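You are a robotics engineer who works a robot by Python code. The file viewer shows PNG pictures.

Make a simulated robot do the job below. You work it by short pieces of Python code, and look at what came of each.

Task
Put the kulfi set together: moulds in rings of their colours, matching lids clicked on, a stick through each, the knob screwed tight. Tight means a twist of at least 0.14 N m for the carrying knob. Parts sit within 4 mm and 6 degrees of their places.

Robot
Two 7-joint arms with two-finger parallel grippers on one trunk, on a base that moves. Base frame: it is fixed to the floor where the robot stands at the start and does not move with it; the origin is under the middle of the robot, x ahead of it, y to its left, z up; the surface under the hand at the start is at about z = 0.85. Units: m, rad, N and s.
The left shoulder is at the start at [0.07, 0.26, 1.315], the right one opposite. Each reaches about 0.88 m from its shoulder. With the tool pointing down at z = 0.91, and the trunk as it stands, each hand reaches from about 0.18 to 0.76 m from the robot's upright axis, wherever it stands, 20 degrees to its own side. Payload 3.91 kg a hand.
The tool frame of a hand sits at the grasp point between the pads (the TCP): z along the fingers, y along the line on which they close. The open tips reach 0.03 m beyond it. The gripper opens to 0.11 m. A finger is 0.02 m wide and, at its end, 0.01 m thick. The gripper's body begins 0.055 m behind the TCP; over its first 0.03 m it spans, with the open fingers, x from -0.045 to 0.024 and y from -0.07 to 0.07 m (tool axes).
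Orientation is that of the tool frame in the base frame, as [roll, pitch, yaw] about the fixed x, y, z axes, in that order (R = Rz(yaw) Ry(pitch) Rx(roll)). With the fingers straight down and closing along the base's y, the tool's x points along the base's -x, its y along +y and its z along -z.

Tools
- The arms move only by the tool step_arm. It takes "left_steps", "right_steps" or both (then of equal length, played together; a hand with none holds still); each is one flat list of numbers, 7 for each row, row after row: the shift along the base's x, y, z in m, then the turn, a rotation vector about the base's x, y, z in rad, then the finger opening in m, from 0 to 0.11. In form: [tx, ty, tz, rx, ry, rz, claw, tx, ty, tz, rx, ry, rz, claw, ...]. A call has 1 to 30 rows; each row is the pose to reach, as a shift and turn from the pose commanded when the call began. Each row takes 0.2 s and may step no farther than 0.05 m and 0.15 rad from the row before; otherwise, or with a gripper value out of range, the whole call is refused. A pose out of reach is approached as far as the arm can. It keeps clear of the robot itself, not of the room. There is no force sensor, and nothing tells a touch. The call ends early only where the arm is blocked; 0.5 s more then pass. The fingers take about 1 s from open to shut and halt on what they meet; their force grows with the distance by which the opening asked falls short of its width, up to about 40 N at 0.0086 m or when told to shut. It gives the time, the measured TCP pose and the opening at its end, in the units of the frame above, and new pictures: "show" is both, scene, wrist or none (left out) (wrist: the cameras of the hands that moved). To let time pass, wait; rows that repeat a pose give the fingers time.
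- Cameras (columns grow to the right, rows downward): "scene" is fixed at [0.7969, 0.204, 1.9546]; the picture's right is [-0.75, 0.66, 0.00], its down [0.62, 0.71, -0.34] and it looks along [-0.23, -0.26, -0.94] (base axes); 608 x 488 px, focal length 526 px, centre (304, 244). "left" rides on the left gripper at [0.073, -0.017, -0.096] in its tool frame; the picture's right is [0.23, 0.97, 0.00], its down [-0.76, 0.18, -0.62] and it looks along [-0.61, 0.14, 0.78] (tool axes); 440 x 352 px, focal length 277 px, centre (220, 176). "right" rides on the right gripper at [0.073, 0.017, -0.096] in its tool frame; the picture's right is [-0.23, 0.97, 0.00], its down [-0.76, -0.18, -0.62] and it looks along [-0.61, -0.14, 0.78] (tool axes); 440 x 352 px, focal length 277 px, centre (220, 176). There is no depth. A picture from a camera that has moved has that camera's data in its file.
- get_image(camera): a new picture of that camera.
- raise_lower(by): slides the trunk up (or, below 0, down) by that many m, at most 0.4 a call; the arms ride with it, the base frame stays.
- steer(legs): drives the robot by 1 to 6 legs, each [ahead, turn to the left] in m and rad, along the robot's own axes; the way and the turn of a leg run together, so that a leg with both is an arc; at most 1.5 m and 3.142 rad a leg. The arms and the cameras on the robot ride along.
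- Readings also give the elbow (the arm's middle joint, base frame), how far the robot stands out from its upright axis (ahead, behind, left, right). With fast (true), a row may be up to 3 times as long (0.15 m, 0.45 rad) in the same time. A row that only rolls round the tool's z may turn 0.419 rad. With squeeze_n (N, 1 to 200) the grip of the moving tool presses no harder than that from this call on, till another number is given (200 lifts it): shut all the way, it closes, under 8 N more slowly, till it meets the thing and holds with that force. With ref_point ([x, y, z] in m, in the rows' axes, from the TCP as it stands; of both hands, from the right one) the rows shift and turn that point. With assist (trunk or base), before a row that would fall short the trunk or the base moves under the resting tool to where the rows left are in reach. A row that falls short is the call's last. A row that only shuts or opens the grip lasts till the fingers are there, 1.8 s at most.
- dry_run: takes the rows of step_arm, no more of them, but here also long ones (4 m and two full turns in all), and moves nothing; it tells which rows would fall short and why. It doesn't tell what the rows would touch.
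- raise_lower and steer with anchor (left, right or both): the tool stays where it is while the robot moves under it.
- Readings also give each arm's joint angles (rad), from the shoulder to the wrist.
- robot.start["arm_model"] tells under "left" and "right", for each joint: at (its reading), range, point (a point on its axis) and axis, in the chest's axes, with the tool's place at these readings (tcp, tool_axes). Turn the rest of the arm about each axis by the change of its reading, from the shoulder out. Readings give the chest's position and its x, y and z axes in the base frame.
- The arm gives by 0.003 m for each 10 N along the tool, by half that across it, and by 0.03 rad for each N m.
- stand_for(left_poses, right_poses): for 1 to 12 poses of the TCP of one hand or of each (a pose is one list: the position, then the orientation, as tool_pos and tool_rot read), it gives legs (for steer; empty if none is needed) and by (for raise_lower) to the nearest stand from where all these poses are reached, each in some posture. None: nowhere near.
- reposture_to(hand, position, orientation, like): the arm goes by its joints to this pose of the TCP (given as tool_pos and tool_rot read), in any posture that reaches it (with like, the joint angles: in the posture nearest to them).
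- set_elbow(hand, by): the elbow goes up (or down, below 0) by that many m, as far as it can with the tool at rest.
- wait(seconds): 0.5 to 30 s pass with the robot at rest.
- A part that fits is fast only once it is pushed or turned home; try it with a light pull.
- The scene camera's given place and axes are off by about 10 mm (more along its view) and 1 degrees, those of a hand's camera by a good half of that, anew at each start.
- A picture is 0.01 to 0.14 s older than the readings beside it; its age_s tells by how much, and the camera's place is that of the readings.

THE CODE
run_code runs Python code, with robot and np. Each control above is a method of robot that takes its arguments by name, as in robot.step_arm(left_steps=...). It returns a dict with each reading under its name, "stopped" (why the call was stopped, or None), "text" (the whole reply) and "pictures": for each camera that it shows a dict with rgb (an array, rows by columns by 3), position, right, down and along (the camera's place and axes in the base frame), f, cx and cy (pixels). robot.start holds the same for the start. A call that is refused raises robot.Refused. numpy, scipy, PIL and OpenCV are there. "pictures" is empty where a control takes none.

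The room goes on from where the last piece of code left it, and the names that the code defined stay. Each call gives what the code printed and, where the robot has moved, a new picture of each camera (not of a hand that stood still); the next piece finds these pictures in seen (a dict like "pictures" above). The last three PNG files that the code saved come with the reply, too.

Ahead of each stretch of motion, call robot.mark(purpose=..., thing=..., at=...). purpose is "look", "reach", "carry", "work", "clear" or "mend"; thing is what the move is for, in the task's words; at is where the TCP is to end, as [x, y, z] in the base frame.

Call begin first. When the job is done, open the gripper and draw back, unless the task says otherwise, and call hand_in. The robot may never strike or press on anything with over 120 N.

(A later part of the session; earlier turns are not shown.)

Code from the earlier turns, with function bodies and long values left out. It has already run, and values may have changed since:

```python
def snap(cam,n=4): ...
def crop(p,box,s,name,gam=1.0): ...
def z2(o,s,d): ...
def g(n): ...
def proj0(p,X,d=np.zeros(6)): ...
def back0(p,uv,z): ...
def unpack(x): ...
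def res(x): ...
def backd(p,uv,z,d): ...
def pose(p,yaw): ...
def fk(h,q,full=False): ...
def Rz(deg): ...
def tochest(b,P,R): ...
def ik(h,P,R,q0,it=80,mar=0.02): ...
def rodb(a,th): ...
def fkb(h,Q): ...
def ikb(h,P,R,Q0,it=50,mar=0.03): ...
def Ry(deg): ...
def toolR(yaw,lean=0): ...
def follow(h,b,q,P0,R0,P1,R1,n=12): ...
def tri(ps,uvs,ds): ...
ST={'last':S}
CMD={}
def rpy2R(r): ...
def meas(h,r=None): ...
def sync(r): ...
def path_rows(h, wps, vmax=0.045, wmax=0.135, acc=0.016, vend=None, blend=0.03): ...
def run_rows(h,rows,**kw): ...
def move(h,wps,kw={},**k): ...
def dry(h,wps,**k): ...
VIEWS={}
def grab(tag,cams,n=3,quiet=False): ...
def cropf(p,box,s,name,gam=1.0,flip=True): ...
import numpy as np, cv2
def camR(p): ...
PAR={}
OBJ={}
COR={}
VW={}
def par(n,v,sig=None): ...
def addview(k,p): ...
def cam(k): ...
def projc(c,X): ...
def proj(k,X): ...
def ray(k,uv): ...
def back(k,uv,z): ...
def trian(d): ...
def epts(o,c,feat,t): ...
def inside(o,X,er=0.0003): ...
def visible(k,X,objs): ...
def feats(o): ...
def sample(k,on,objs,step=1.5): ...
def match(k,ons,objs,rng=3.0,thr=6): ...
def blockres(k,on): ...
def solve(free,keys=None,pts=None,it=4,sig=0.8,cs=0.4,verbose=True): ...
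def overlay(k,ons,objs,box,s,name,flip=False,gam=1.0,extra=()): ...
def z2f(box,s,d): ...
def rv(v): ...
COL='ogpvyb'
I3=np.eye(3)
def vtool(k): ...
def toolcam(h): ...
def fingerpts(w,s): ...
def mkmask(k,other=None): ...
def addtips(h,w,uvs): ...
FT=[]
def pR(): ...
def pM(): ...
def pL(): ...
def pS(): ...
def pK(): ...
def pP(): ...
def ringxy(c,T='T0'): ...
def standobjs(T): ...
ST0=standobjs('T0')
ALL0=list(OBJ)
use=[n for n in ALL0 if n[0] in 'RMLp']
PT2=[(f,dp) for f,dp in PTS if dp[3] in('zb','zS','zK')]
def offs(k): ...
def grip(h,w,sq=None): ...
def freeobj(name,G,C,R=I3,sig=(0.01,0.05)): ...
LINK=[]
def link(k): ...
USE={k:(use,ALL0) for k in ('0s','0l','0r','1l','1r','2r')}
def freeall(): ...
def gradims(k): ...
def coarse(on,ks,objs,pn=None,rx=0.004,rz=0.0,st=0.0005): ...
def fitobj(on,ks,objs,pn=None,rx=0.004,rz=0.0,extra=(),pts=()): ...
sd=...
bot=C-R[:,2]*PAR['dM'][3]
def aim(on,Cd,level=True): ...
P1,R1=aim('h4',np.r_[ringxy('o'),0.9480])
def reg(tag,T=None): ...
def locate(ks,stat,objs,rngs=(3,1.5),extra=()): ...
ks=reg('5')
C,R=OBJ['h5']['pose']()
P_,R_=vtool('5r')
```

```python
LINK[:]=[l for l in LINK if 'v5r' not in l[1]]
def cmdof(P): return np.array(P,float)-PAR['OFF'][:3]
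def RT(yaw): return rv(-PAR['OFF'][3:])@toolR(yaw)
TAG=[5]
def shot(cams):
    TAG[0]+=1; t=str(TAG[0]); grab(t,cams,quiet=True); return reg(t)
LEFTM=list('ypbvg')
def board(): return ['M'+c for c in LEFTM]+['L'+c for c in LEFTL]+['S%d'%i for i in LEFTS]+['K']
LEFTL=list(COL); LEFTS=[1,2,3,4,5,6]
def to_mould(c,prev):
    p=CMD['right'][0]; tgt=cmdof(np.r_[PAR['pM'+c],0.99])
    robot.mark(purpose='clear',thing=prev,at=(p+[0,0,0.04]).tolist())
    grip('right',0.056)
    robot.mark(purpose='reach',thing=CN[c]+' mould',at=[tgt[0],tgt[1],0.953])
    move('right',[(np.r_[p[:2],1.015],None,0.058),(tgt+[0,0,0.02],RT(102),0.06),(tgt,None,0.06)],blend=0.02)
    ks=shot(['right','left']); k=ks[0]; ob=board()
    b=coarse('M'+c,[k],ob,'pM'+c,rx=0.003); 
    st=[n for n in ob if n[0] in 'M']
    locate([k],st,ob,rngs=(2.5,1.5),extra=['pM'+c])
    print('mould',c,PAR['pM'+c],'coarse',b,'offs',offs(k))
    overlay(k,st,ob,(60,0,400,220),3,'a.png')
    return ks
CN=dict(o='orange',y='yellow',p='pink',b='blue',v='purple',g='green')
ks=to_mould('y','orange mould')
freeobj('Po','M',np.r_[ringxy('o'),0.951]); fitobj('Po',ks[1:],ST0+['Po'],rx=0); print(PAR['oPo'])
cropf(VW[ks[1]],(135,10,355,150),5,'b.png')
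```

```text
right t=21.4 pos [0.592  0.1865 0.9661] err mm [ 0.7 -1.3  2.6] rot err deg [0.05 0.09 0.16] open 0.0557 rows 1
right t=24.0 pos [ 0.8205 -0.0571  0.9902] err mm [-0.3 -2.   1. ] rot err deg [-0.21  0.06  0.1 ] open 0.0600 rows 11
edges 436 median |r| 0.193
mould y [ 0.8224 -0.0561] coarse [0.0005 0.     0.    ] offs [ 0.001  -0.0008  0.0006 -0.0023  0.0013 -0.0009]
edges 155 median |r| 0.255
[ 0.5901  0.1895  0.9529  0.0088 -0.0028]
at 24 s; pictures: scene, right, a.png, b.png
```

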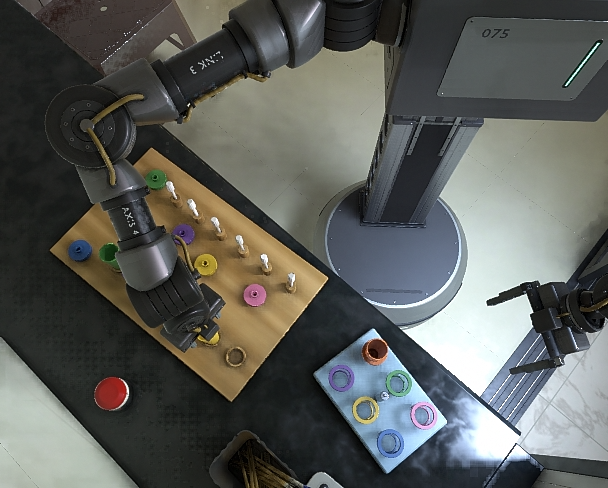

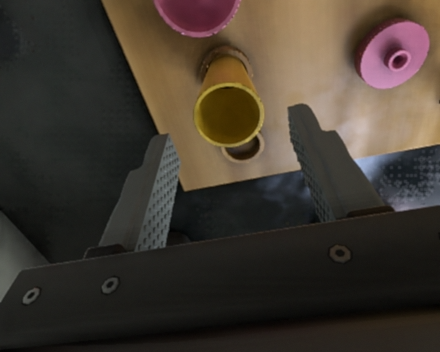

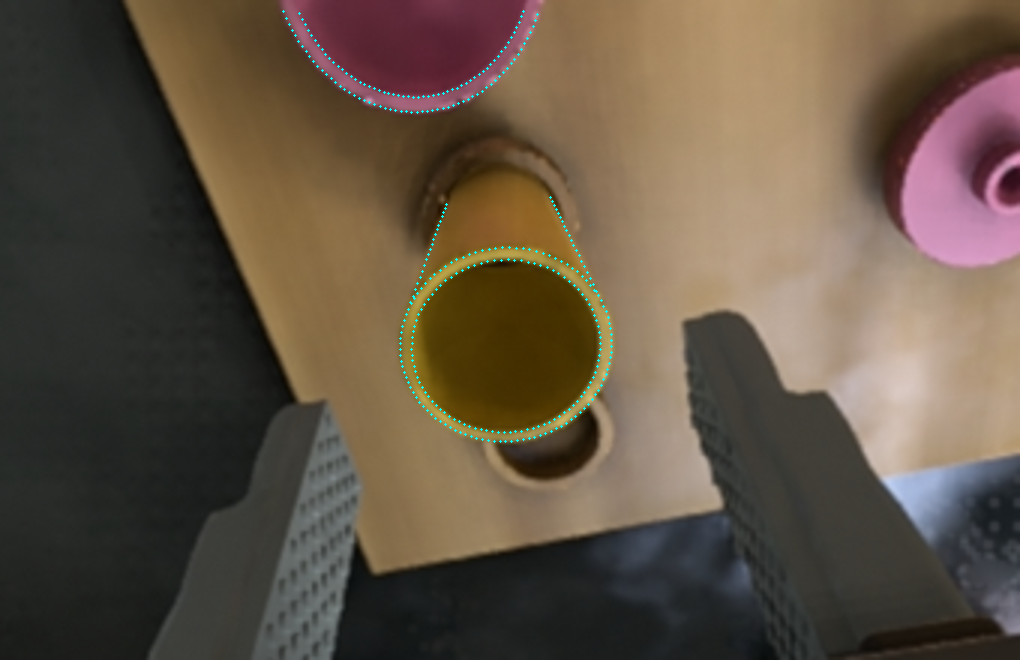

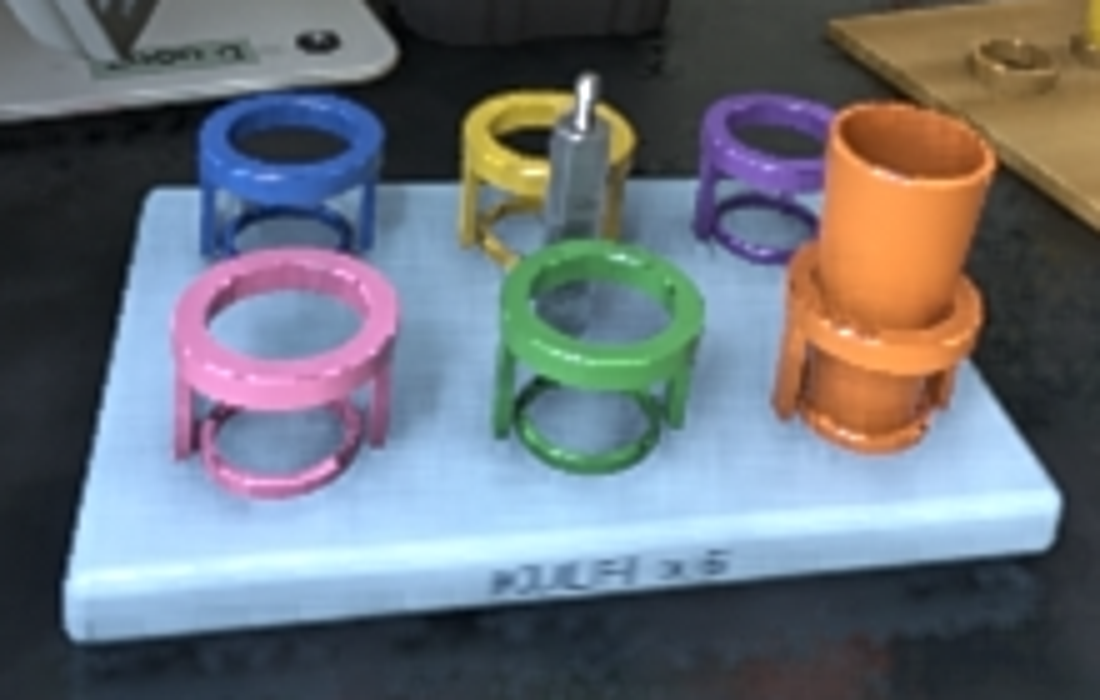

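```python
PLACED=['Po']; par('oPo',[*ringxy('o'),0.951,0,0],[0.002]*3+[0.02]*2)
TCUR='T0'
def pick_mould(c,yaw=132):
    k=[k for k in VW if k[-1]=='r'][-1]
    tgt=np.r_[PAR['pM'+c],0.954]-0.5*(offs(k)[:3]+PAR['OFF'][:3])
    robot.mark(purpose='reach',thing=CN[c]+' mould',at=tgt.tolist())
    move('right',[(tgt,None,0.056)],vmax=0.025)
    r=grip('right',0.0,15)
    assert 0.038<r['right_opening']<0.044
    LEFTM.remove(c); xy=ringxy(c,TCUR); h=cmdof(np.r_[xy,1.019])
    robot.mark(purpose='carry',thing=CN[c]+' mould',at=[xy[0],xy[1],0.966])
    move('right',[(tgt+[0,0,0.075],None,None),(np.r_[0.5*(tgt+h)[:2],1.07],RT((yaw+102)/2),None),(np.r_[h[:2],1.07],RT(yaw),None),(h,None,None)],blend=0.025)
    ks=shot(['right','left']); hn='h'+ks[0][:-1]
    freeobj(hn,'Mh',np.r_[xy,1.003]); ob=ST0+PLACED+[hn]
    locate(ks,ST0,ob); fitobj(hn,ks,ob,rx=0.003,rz=0.002)
    C,R=OBJ[hn]['pose'](); bot=C-R[:,2]*PAR['dM'][3]; P_,R_=vtool(ks[0])
    print('top',C,'bottom',bot,'ring',xy,'tilt',np.degrees(PAR['o'+hn][3:]),'in tool',R_.T@(C-P_),'offs',offs(ks[0]))
    overlay(ks[0],ST0+[hn],ob,(60,0,400,220),3,'a.png'); overlay(ks[1],[hn],ob,(120,20,340,220),4,'b.png',flip=True)
    return hn
hn=pick_mould('y')
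```

```text
right t=25.2 pos [ 0.821  -0.0567  0.9548] err mm [-0.2 -1.3  1.5] rot err deg [ 0.09 -0.24  0.04] open 0.0559 rows 3
right t=26.9 pos [ 0.8204 -0.0551  0.9547] err mm [-0.8  0.3  1.4] rot err deg [ 0.07 -0.13  0.04] open 0.0409 rows 1
right t=30.0 pos [0.6789 0.2575 1.0198] err mm [-0.6 -1.   1.6] rot err deg [ 0.12 -0.07  0.  ] open 0.0409 rows 13
edges 1694 median |r| 0.218
edges 399 median |r| 0.164
top [0.6807 0.2576 1.0017] bottom [0.6804 0.2576 0.9226] ring [0.6809 0.2578] tilt [-0.024   0.2754] in tool [ 0.0005 -0.0003  0.0167] offs [ 0.0007 -0.0008  0.0002  0.0008 -0.001  -0.    ]
at 30 s; pictures: scene, right, a.png, b.png
```

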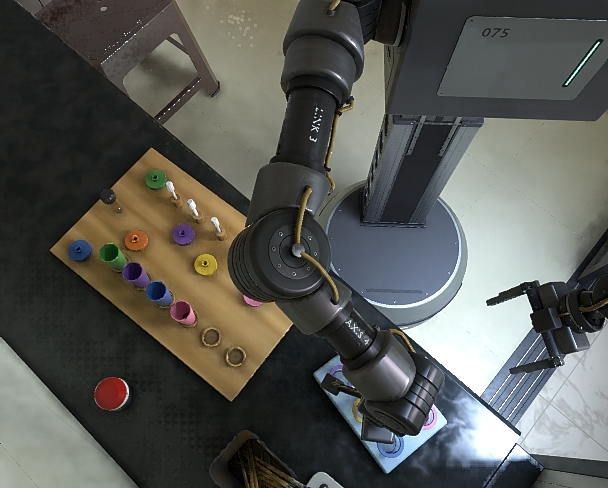

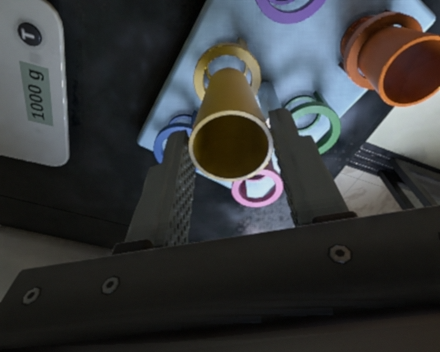

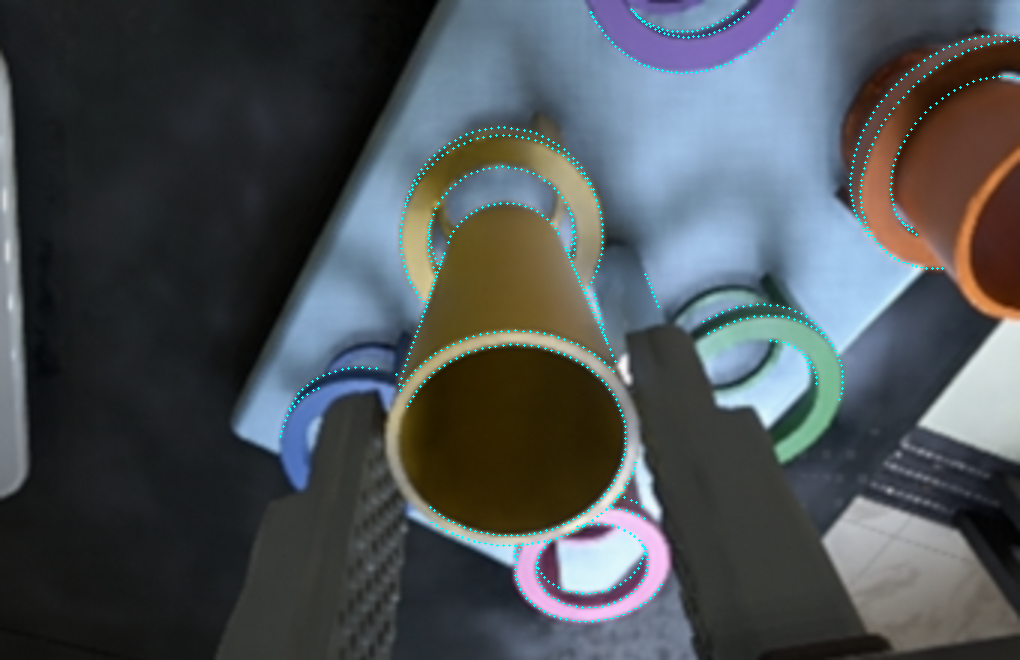

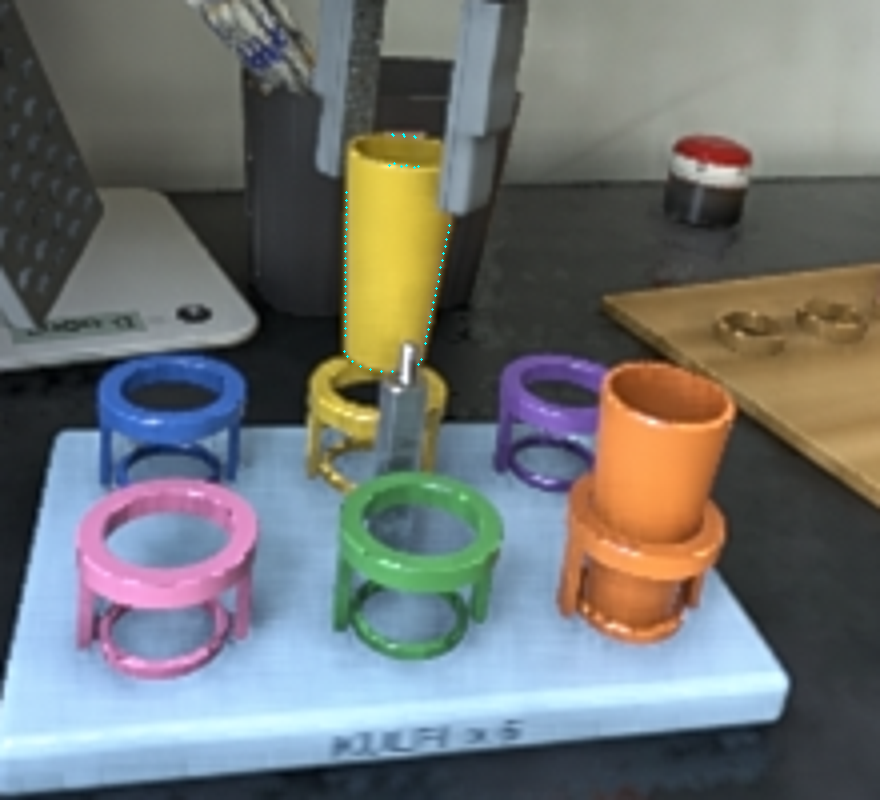

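```python
def place_mould(c,hn):
    xy=ringxy(c,TCUR); P1,R1=aim(hn,np.r_[xy,0.9495])
    robot.mark(purpose='carry',thing=CN[c]+' mould',at=P1.tolist())
    move('right',[(P1+[0,0,0.043],R1,None),(P1+[0,0,0.008],R1,None,0.02),(P1,R1,None,0.006)],blend=0.004)
    ks=shot(['right','left']); LINK[:]=[l for l in LINK if 'v'+ks[0] not in l[1]]
    h2='h'+ks[0][:-1]; freeobj(h2,'M',np.r_[xy,0.951]); ob=ST0+PLACED+[h2]
    locate(ks,ST0,ob); fitobj(h2,ks,ob,rx=0.002,rz=0.003)
    print('seated',PAR['o'+h2],'ring',xy,'offs',offs(ks[0]))
    freeobj('P'+c,'M',np.r_[xy,0.951],sig=(0.002,0.02)); PLACED.append('P'+c)
    cropf(VW[ks[1]],(135,10,355,170),4,'b.png')
    assert abs(PAR['o'+h2][2]-0.951)<0.0015
place_mould('y',hn)
ks=to_mould('p','yellow mould')
```

```text
right t=31.3 pos [0.6799 0.2588 0.9681] err mm [0.4 0.1 2.1] rot err deg [0.1  0.21 0.01] open 0.0409 rows 5
edges 1497 median |r| 0.241
edges 305 median |r| 0.154
seated [ 0.6818  0.2581  0.951  -0.0037 -0.0037] ring [0.6809 0.2578] offs [ 0.0016 -0.0003  0.0013  0.0024  0.0026 -0.0007]
right t=32.1 pos [0.6795 0.2583 0.9676] err mm [-0.  -0.4  1.6] rot err deg [0.1  0.21 0.01] open 0.0560 rows 1
right t=35.2 pos [ 0.8343 -0.1197  0.9896] err mm [-0.3 -0.   0.4] rot err deg [-0.33  0.09  0.15] open 0.0590 rows 13
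edges 432 median |r| 0.157
mould p [ 0.836  -0.1203] coarse [ 0.    -0.001  0.   ] offs [ 0.0011  0.0008  0.0003 -0.0028  0.0006  0.0005]
at 35 s; pictures: scene, right, b.png, a.png
```

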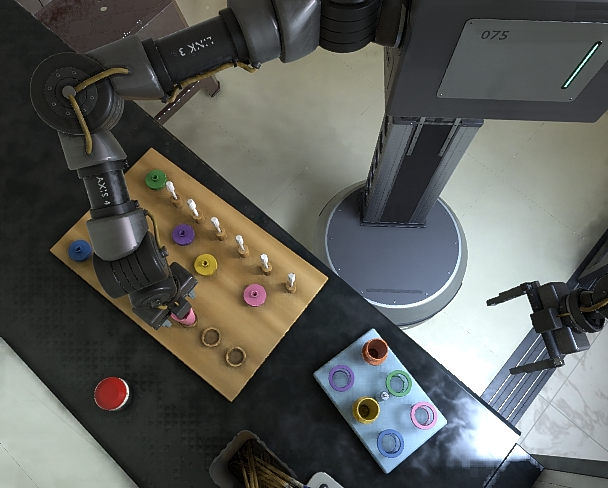

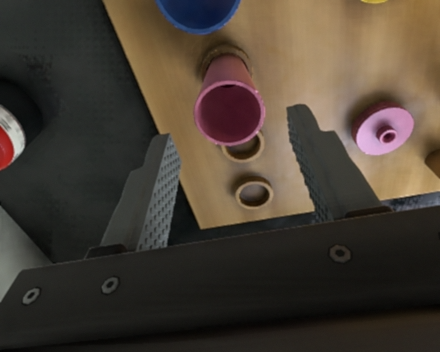

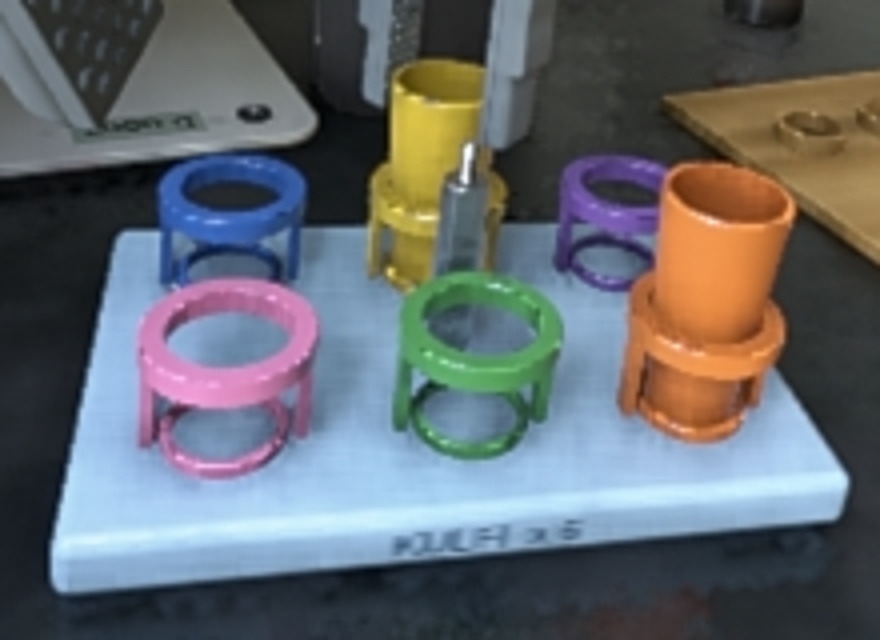

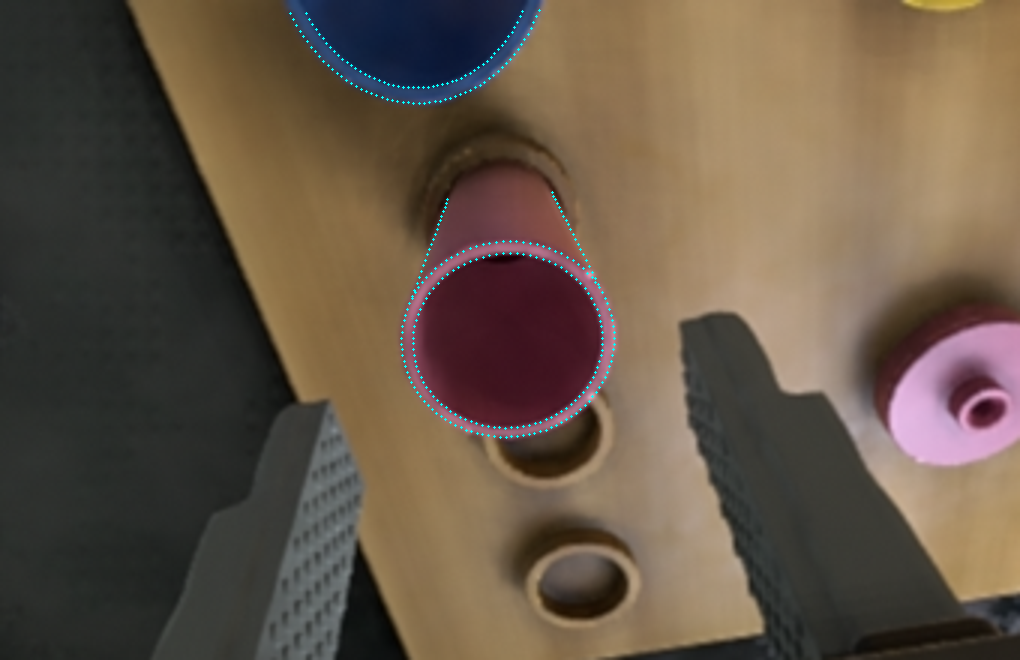

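```python
hn=pick_mould('p')
```

```text
right t=36.4 pos [ 0.8335 -0.1208  0.9545] err mm [-1.2 -0.4  1.1] rot err deg [-0.27  0.1   0.15] open 0.0559 rows 3
right t=38.3 pos [ 0.8339 -0.121   0.9546] err mm [-0.8 -0.6  1.2] rot err deg [-0.04 -0.15  0.04] open 0.0410 rows 1
right t=42.2 pos [0.6004 0.3369 1.0187] err mm [-0.2 -1.7  0.5] rot err deg [ 0.03 -0.23 -0.11] open 0.0410 rows 17
edges 1220 median |r| 0.250
edges 413 median |r| 0.152
top [0.6022 0.3391 1.0027] bottom [0.6026 0.3395 0.9236] ring [0.602 0.338] tilt [ 0.3408 -0.2786] in tool [-0.0001 -0.0004  0.0159] offs [ 0.0014  0.0001  0.0004  0.0002 -0.0023 -0.0001]
at 42 s; pictures: scene, right, a.png, b.png
```

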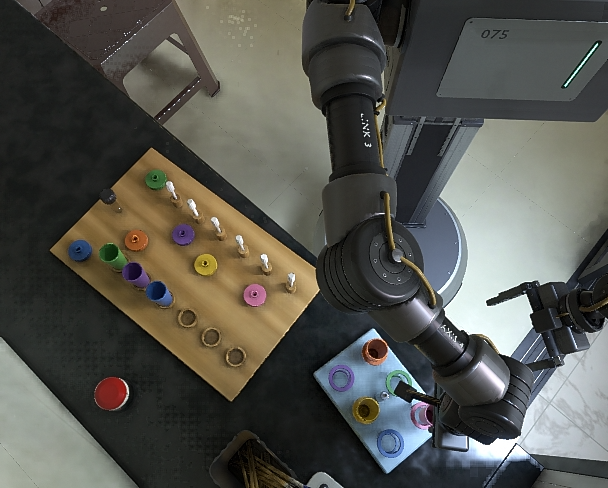

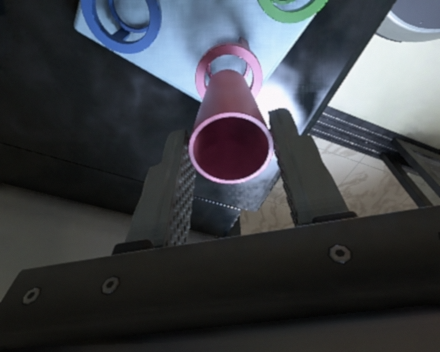

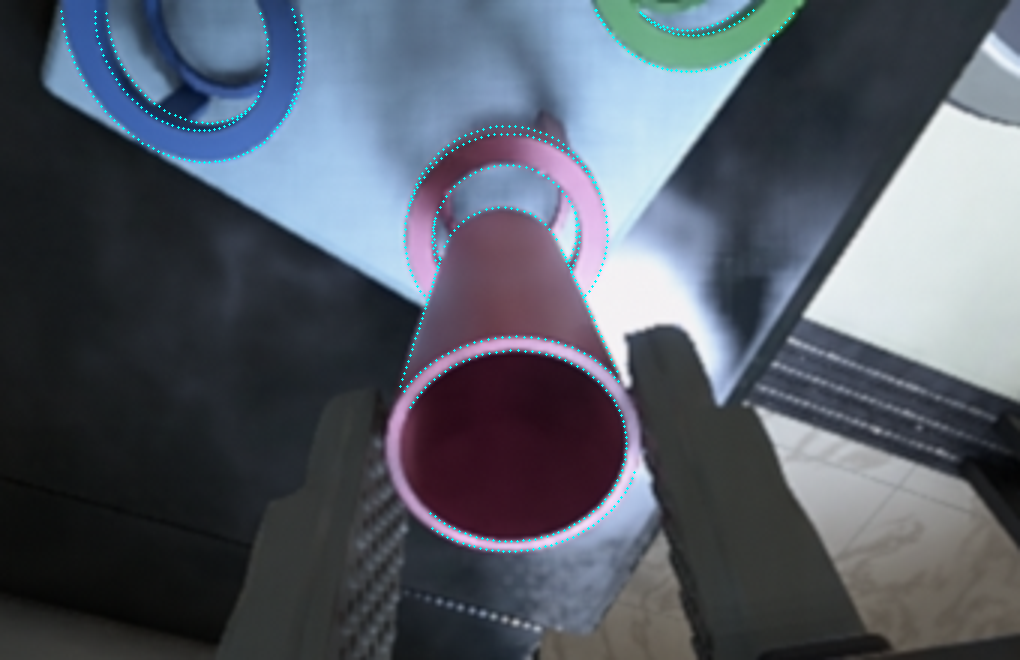

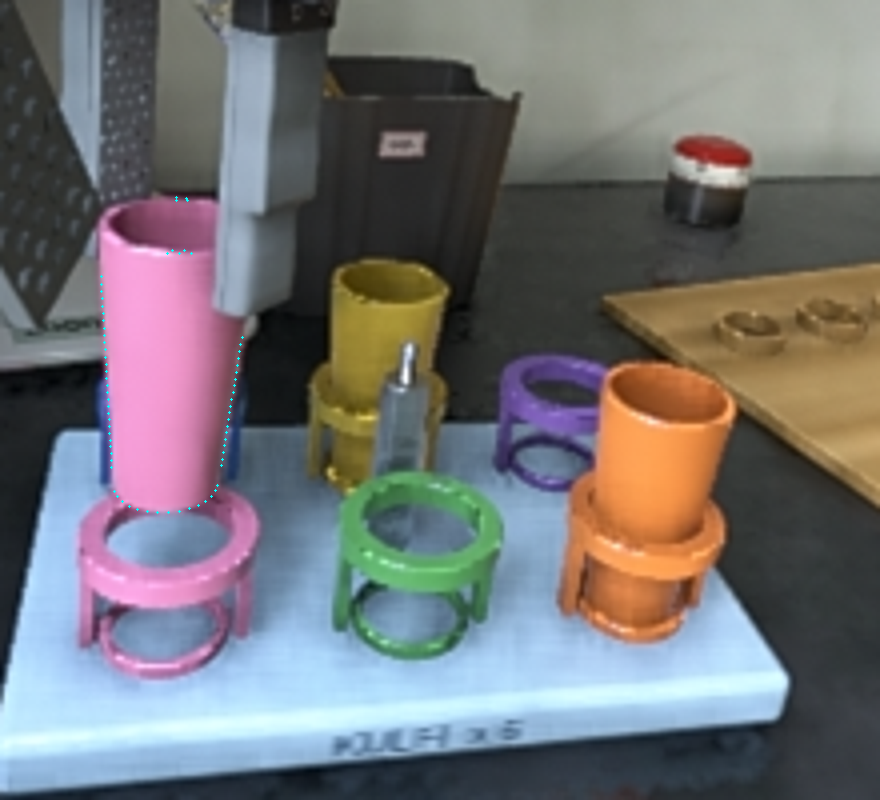

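```python
place_mould('p',hn)
ks=to_mould('b','pink mould')
```

```text
right t=43.5 pos [0.5994 0.3387 0.9697] err mm [-1.1  1.   4.7] rot err deg [ 0.26 -0.29 -0.05] open 0.0409 rows 5
edges 1209 median |r| 0.247
edges 319 median |r| 0.155
seated [ 0.6015  0.3383  0.9553 -0.0272 -0.0122] ring [0.602 0.338] offs [ 0.0008  0.0004  0.0049  0.0021 -0.0065 -0.0002]
Traceback (most recent call last):
  File "code28", line 1, in <module>
    place_mould('p',hn)
    ~~~~~~~~~~~^^^^^^^^
  File "code26", line 12, in place_mould
    assert abs(PAR['o'+h2][2]-0.951)<0.0015
           ^^^^^^^^^^^^^^^^^^^^^^^^^^^^^^^^
AssertionError
at 44 s; pictures: scene, right, b.png
```

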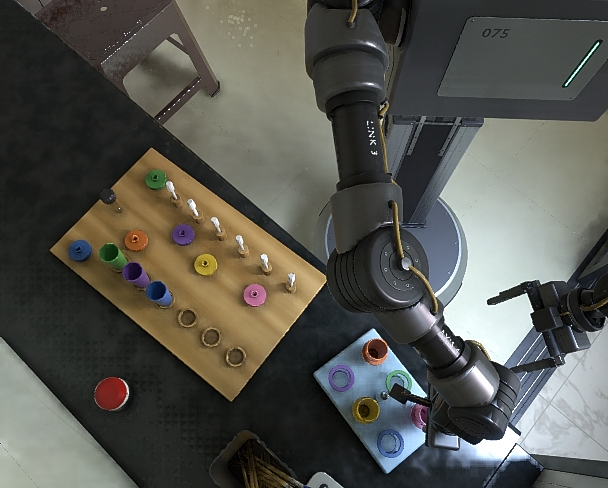

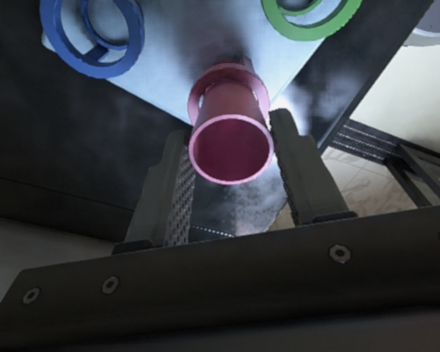

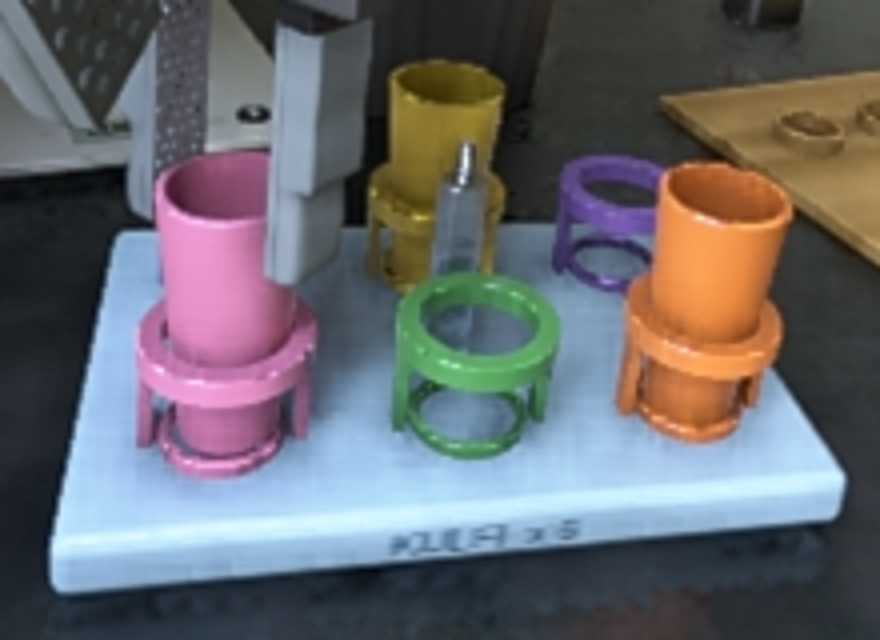

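```python
PLACED.remove('Pp')
robot.mark(purpose='mend',thing='pink mould',at=(CMD['right'][0]+[0,0,0.009]).tolist())
move('right',[(CMD['right'][0]+[0,0,0.009],None,None)],vmax=0.01)
ks=shot(['right','left']); hn='h'+ks[0][:-1]
freeobj(hn,'M',np.r_[ringxy('p'),0.9585]); ob=ST0+PLACED+[hn]
locate(ks,ST0,ob); fitobj(hn,ks,ob,rx=0.003,rz=0.002)
C,R=OBJ[hn]['pose'](); bot=C-R[:,2]*PAR['dM'][3]; P_,R_=vtool(ks[0])
print('top',C,'bottom',bot,'ring',ringxy('p'),'tilt',np.degrees(PAR['o'+hn][3:]),'in tool',R_.T@(C-P_),'offs',offs(ks[0]))
def shift(a,b,box):
    x0,y0,x1,y1=box; A=cv2.cvtColor(VIEWS[a]['rgb'][y0:y1,x0:x1].astype(np.float32),cv2.COLOR_RGB2GRAY); B_=cv2.cvtColor(VIEWS[b]['rgb'][y0:y1,x0:x1].astype(np.float32),cv2.COLOR_RGB2GRAY)
    w=np.eye(2,3,dtype=np.float32); cc,w=cv2.findTransformECC(A,B_,w,cv2.MOTION_TRANSLATION,(3,100,1e-6),None,1); return np.round(w[:,2],2),round(cc,3)
for k in VW:
    if k[-1]=='l' and k not in('0l','1l'): print(k,'board',shift('1l',k,(20,42,90,80)),'tray',shift('1l',k,(200,15,350,45)),(PAR['v'+k]-PAR['v1l'])*1e3)
overlay(ks[0],ST0+[hn],ob,(130,10,340,200),5,'a.png'); overlay(ks[1],[hn]+ST0,ob,(200,20,350,170),7,'b.png',flip=True)
```

```text
right t=44.9 pos [0.6014 0.3372 0.975 ] err mm [ 0.9 -0.5  1. ] rot err deg [-0.09  0.01  0.  ] open 0.0412 rows 2
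edges 1247 median |r| 0.221
edges 343 median |r| 0.178
top [0.6022 0.3374 0.9602] bottom [0.601  0.3356 0.8811] ring [0.602 0.338] tilt [-1.2551  0.894 ] in tool [-0.0002 -0.0004  0.0142] offs [ 0.0017 -0.0006  0.0004 -0.0005 -0.0005  0.0001]
4l board (array([0.22, 0.1 ], dtype=float32), 0.996) tray (array([-0.22,  0.31], dtype=float32), 0.989) [-0.0819  0.0938 -0.1302  0.3305  0.0776 -0.0128]
5l board (array([0.46, 0.13], dtype=float32), 0.992) tray (array([-0.08,  0.25], dtype=float32), 0.989) [-0.0906 -0.0261 -0.0575  0.0345  0.0989 -0.1314]
6l board (array([-0.05,  0.1 ], dtype=float32), 0.998) tray (array([-0.52,  0.31], dtype=float32), 0.989) [0. 0. 0. 0. 0. 0.]
7l board (array([0.15, 0.12], dtype=float32), 0.997) tray (array([-0.18,  0.19], dtype=float32), 0.996) [-0.0322  0.1349 -0.0961  0.1663  0.0296  0.177 ]
8l board (array([0.07, 0.17], dtype=float32), 0.996) tray (array([-0.37,  0.34], dtype=float32), 0.984) [-0.1119  0.2324 -0.1406  0.2022  0.2453  0.2987]
9l board (array([-0.12,  0.14], dtype=float32), 0.996) tray (array([-0.53,  0.37], dtype=float32), 0.984) [0. 0. 0. 0. 0. 0.]
10l board (array([0.11, 0.16], dtype=float32), 0.994) tray (array([-0.41,  0.31], dtype=float32), 0.983) [-0.1258  0.2502 -0.1248  0.2157  0.2738  0.2413]
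11l board (array([0.74, 0.23], dtype=float32), 0.99) tray (array([-0.11,  0.45], dtype=float32), 0.974) [-0.3276 -0.0341 -0.0062 -0.1368  0.1653 -0.2945]
12l board (array([0.04, 0.14], dtype=float32), 0.996) tray (array([-0.46,  0.33], dtype=float32), 0.984) [-0.1396  0.3218 -0.0873  0.3072  0.167   0.3528]
at 45 s; pictures: scene, right, a.png, b.png
```

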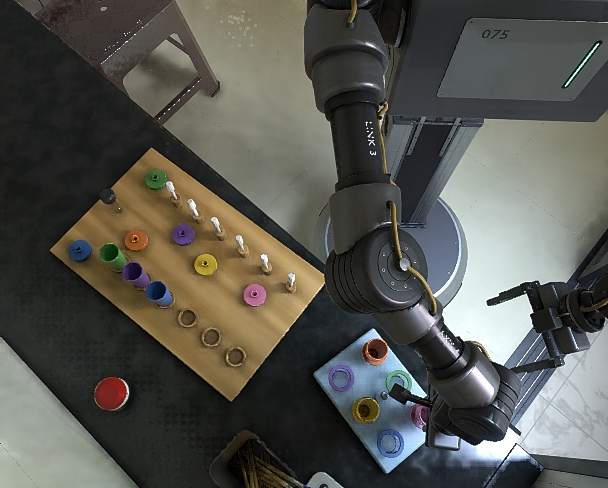

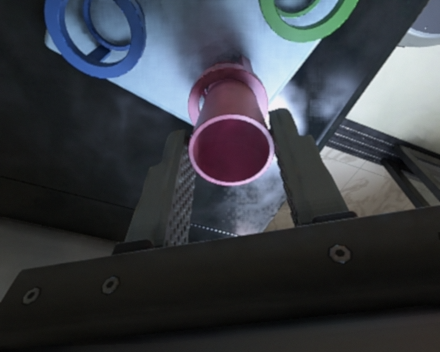

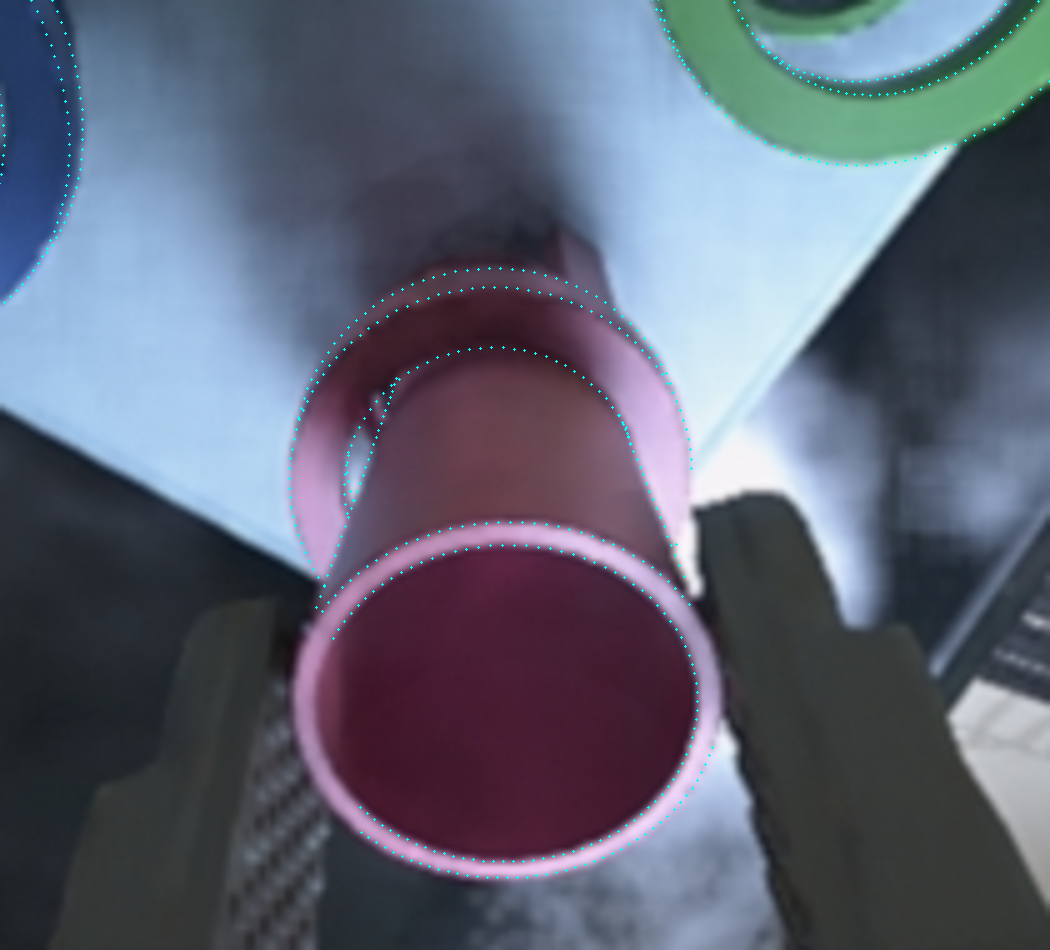

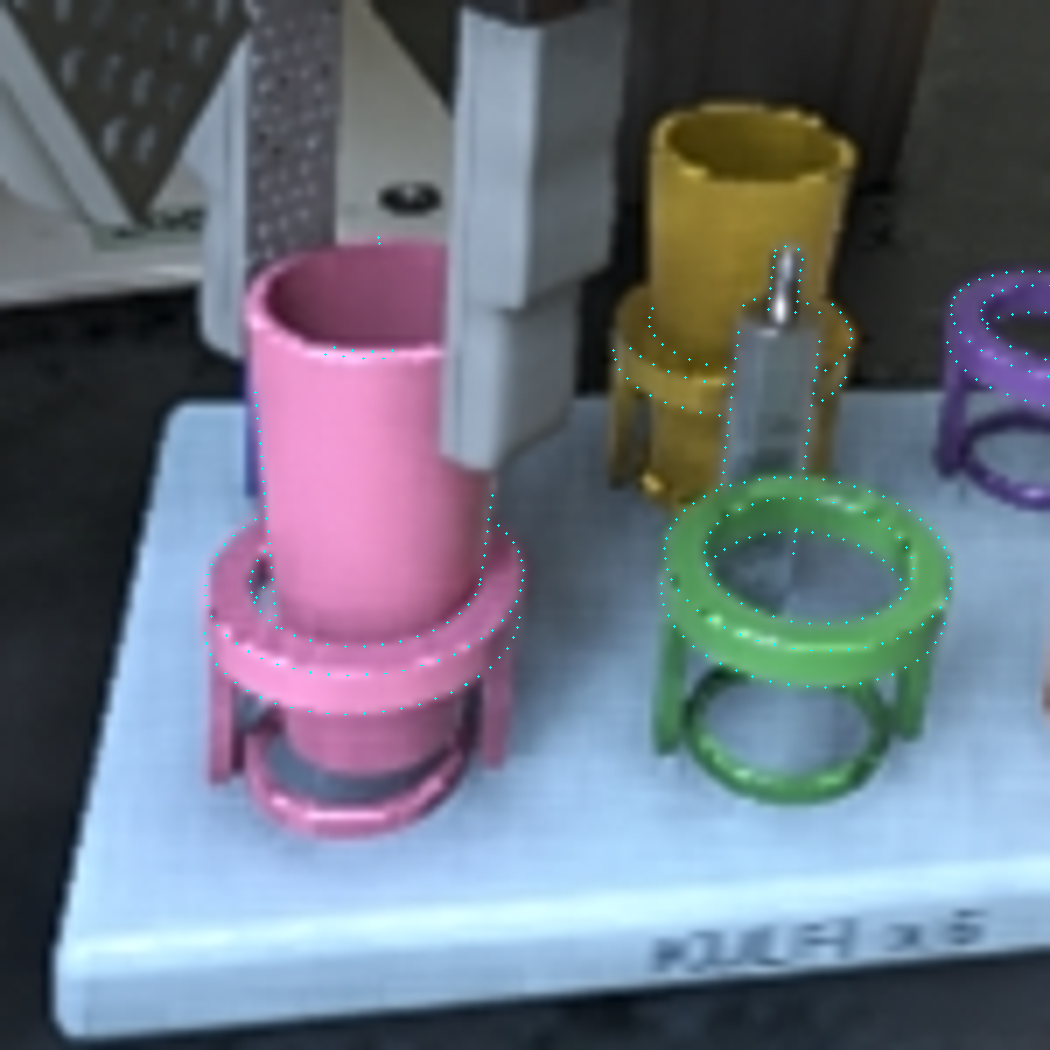

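```python
def heldmould(c,z,G='M'):
    ks=shot(['right','left']); hn='h'+ks[0][:-1]; xy=ringxy(c,TCUR)
    freeobj(hn,G,np.r_[xy,z]); ob=ST0+PLACED+[hn]
    locate(ks,ST0,ob); fitobj(hn,ks,ob,rx=0.003,rz=0.002)
    C,R=OBJ[hn]['pose'](); bot=C-R[:,2]*PAR['dM'][3]; P_,R_=vtool(ks[0])
    print('top err',np.round((C[:2]-xy)*1e3,1),'z %.4f'%C[2],'foot err',np.round((bot[:2]-xy)*1e3,1),'tilt',np.degrees(PAR['o'+hn][3:]),'offs',offs(ks[0]))
    return hn,ks,np.linalg.norm(bot[:2]-xy)
P1,R1=aim(hn,np.r_[ringxy('p'),0.958])
robot.mark(purpose='mend',thing='pink mould',at=P1.tolist())
move('right',[(P1,R1,None)],vmax=0.01)
hn,ks,e=heldmould('p',0.958)
overlay(ks[0],ST0+[hn],ST0+[hn],(130,10,340,200),4,'a.png'); cropf(VW[ks[1]],(200,20,350,170),5,'b.png')
```

```text
right t=45.4 pos [0.5998 0.3372 0.9731] err mm [-0.3 -0.8  1.3] rot err deg [-0.14 -0.18 -0.06] open 0.0412 rows 1
edges 1228 median |r| 0.219
edges 346 median |r| 0.169
top err [-0.2 -0.5] z 0.9583 foot err [-0.1 -0.1] tilt [ 0.2806 -0.0406] offs [ 0.0015 -0.0011  0.0008 -0.002  -0.0015 -0.0005]
at 45 s; pictures: scene, a.png, b.png
```

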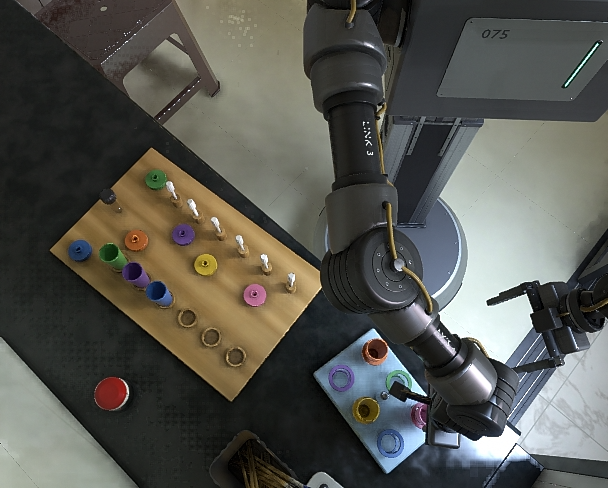

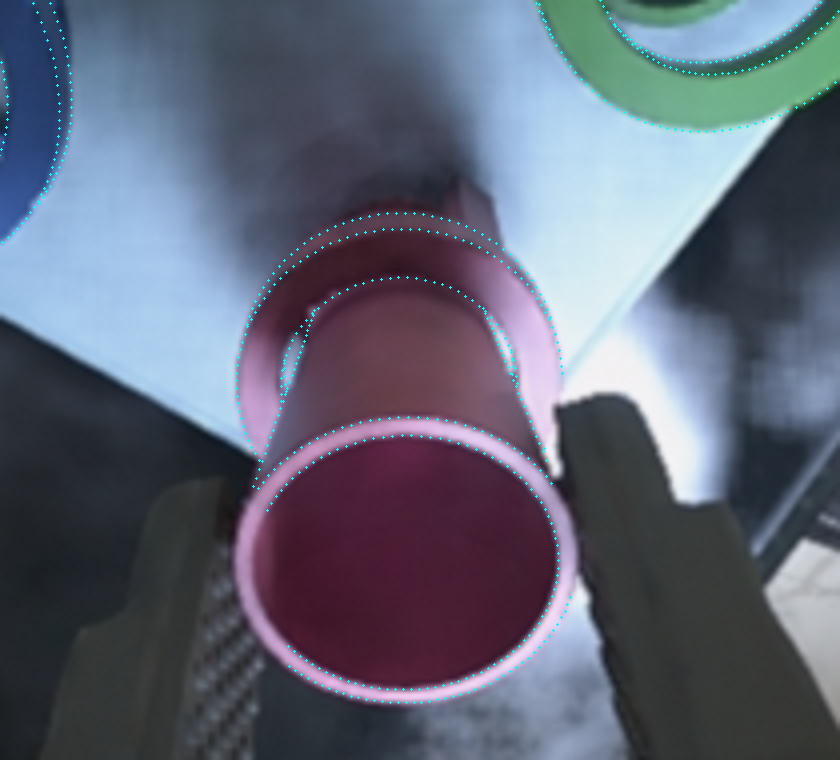

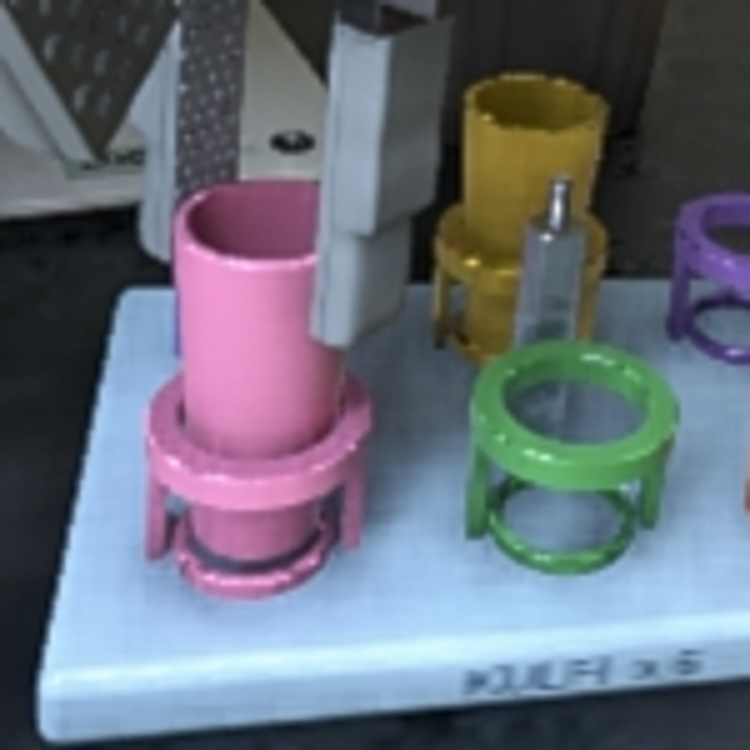

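```python
def seat_mould(c,hn):
    xy=ringxy(c,TCUR); C,R=OBJ[hn]['pose'](); bot=C-R[:,2]*PAR['dM'][3]; dxy=xy-bot[:2]
    if np.linalg.norm(dxy)<0.0003: dxy*=0
    p=CMD['right'][0]; P1=p+np.r_[dxy,0.9498-C[2]]
    robot.mark(purpose='carry',thing=CN[c]+' mould',at=P1.tolist())
    move('right',[(p+np.r_[dxy,0.956-C[2]],None,None,0.003),(P1,None,None,0.004)],blend=0.001)
    h2,ks,e=heldmould(c,0.951); LINK[:]=[l for l in LINK if 'v'+ks[0] not in l[1]]
    cropf(VW[ks[1]],(135,10,355,170),4,'b.png')
    assert abs(PAR['o'+h2][2]-0.951)<0.0015
    freeobj('P'+c,'M',np.r_[xy,0.951],sig=(0.002,0.02)); PLACED.append('P'+c)
seat_mould('p',hn)
ks=to_mould('b','pink mould')
```

```text
right t=46.3 pos [0.5996 0.3376 0.9653] err mm [-0.5 -0.4  2. ] rot err deg [-0.1  -0.22  0.06] open 0.0412 rows 3
edges 1221 median |r| 0.210
edges 330 median |r| 0.170
top err [-0.4  0.4] z 0.9507 foot err [-0.1  0.6] tilt [ 0.1568 -0.1843] offs [ 0.0013 -0.0002  0.0016 -0.0009 -0.003   0.0005]
right t=46.8 pos [0.6    0.3384 0.9648] err mm [-0.1  0.4  1.5] rot err deg [-0.1  -0.22  0.06] open 0.0560 rows 1
right t=50.7 pos [ 0.8474 -0.1849  0.9907] err mm [-0.7 -0.9  1.5] rot err deg [0.19 0.14 0.04] open 0.0601 rows 17
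edges 433 median |r| 0.128
mould b [ 0.8498 -0.1848] coarse [ 0.0005 -0.001   0.    ] offs [0.0014 0.0005 0.0008 0.0025 0.0006 0.0005]
at 51 s; pictures: scene, right, b.png, a.png
```

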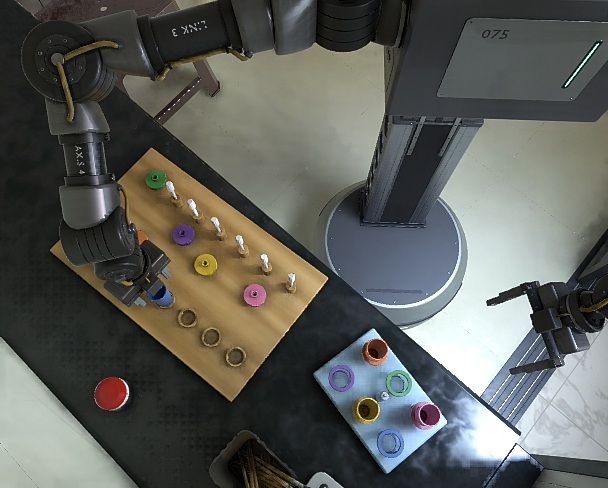

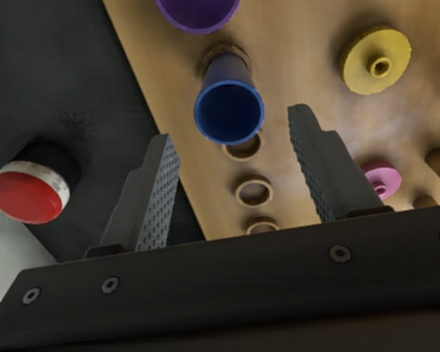

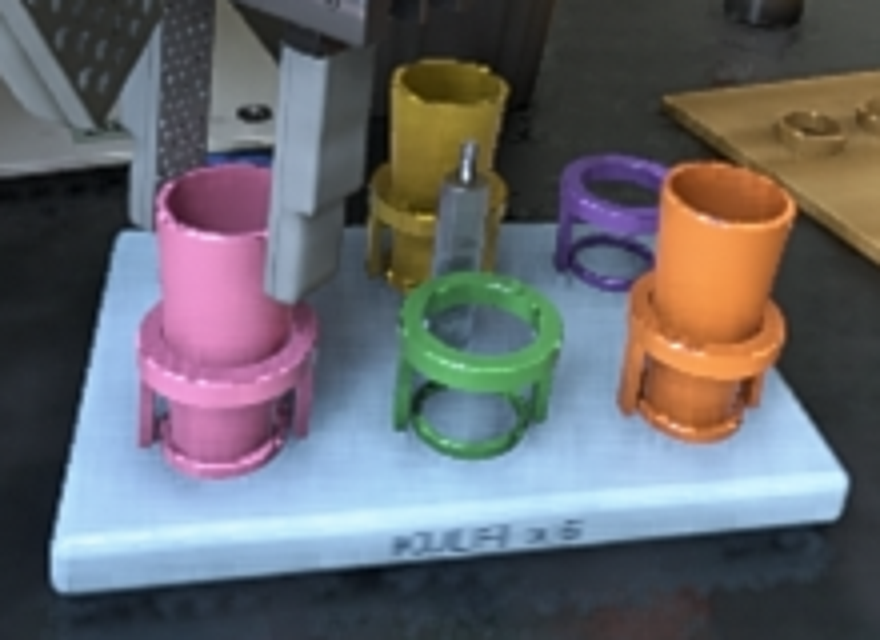

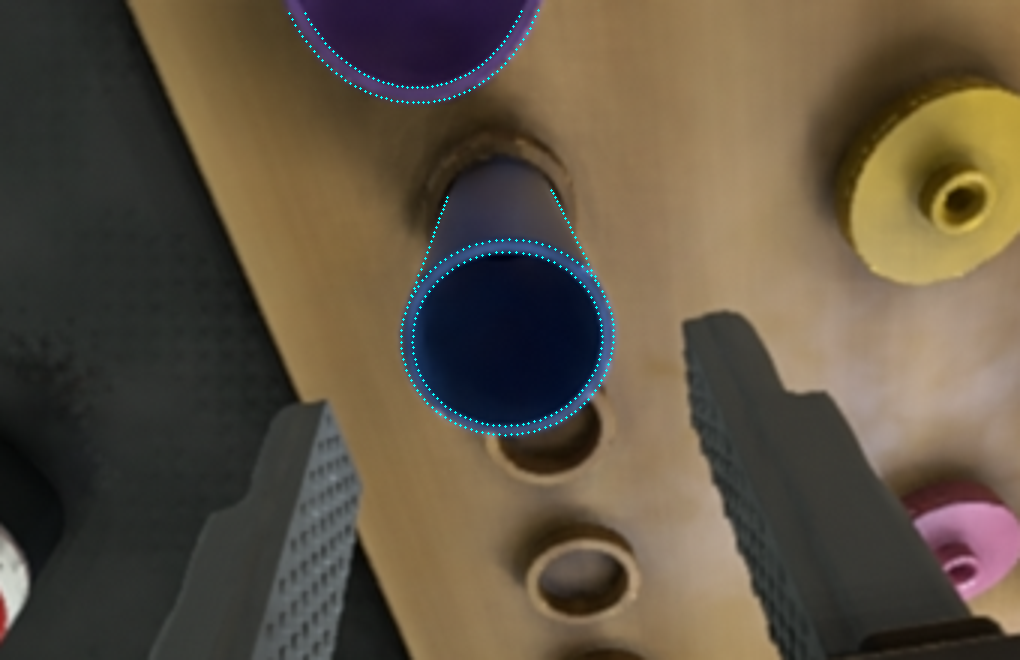

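```python
hn=pick_mould('b')
```

```text
right t=51.8 pos [ 0.8484 -0.1857  0.9549] err mm [ 0.  -0.9  1.7] rot err deg [0.11 0.24 0.04] open 0.0560 rows 3
right t=53.7 pos [ 0.8487 -0.186   0.9554] err mm [ 0.3 -1.2  2.2] rot err deg [0.11 0.24 0.04] open 0.0412 rows 1
right t=57.6 pos [0.6837 0.3327 1.0191] err mm [-0.6 -0.5  0.9] rot err deg [0.25 0.05 0.06] open 0.0412 rows 17
edges 1378 median |r| 0.223
edges 393 median |r| 0.138
top [0.6861 0.333  1.0022] bottom [0.6855 0.3327 0.9231] ring [0.6857 0.3325] tilt [-0.19    0.4106] in tool [-0.0002 -0.0004  0.0165] offs [ 0.0015 -0.0006  0.0005  0.0039 -0.0013  0.0007]
at 58 s; pictures: scene, right, a.png, b.png
```

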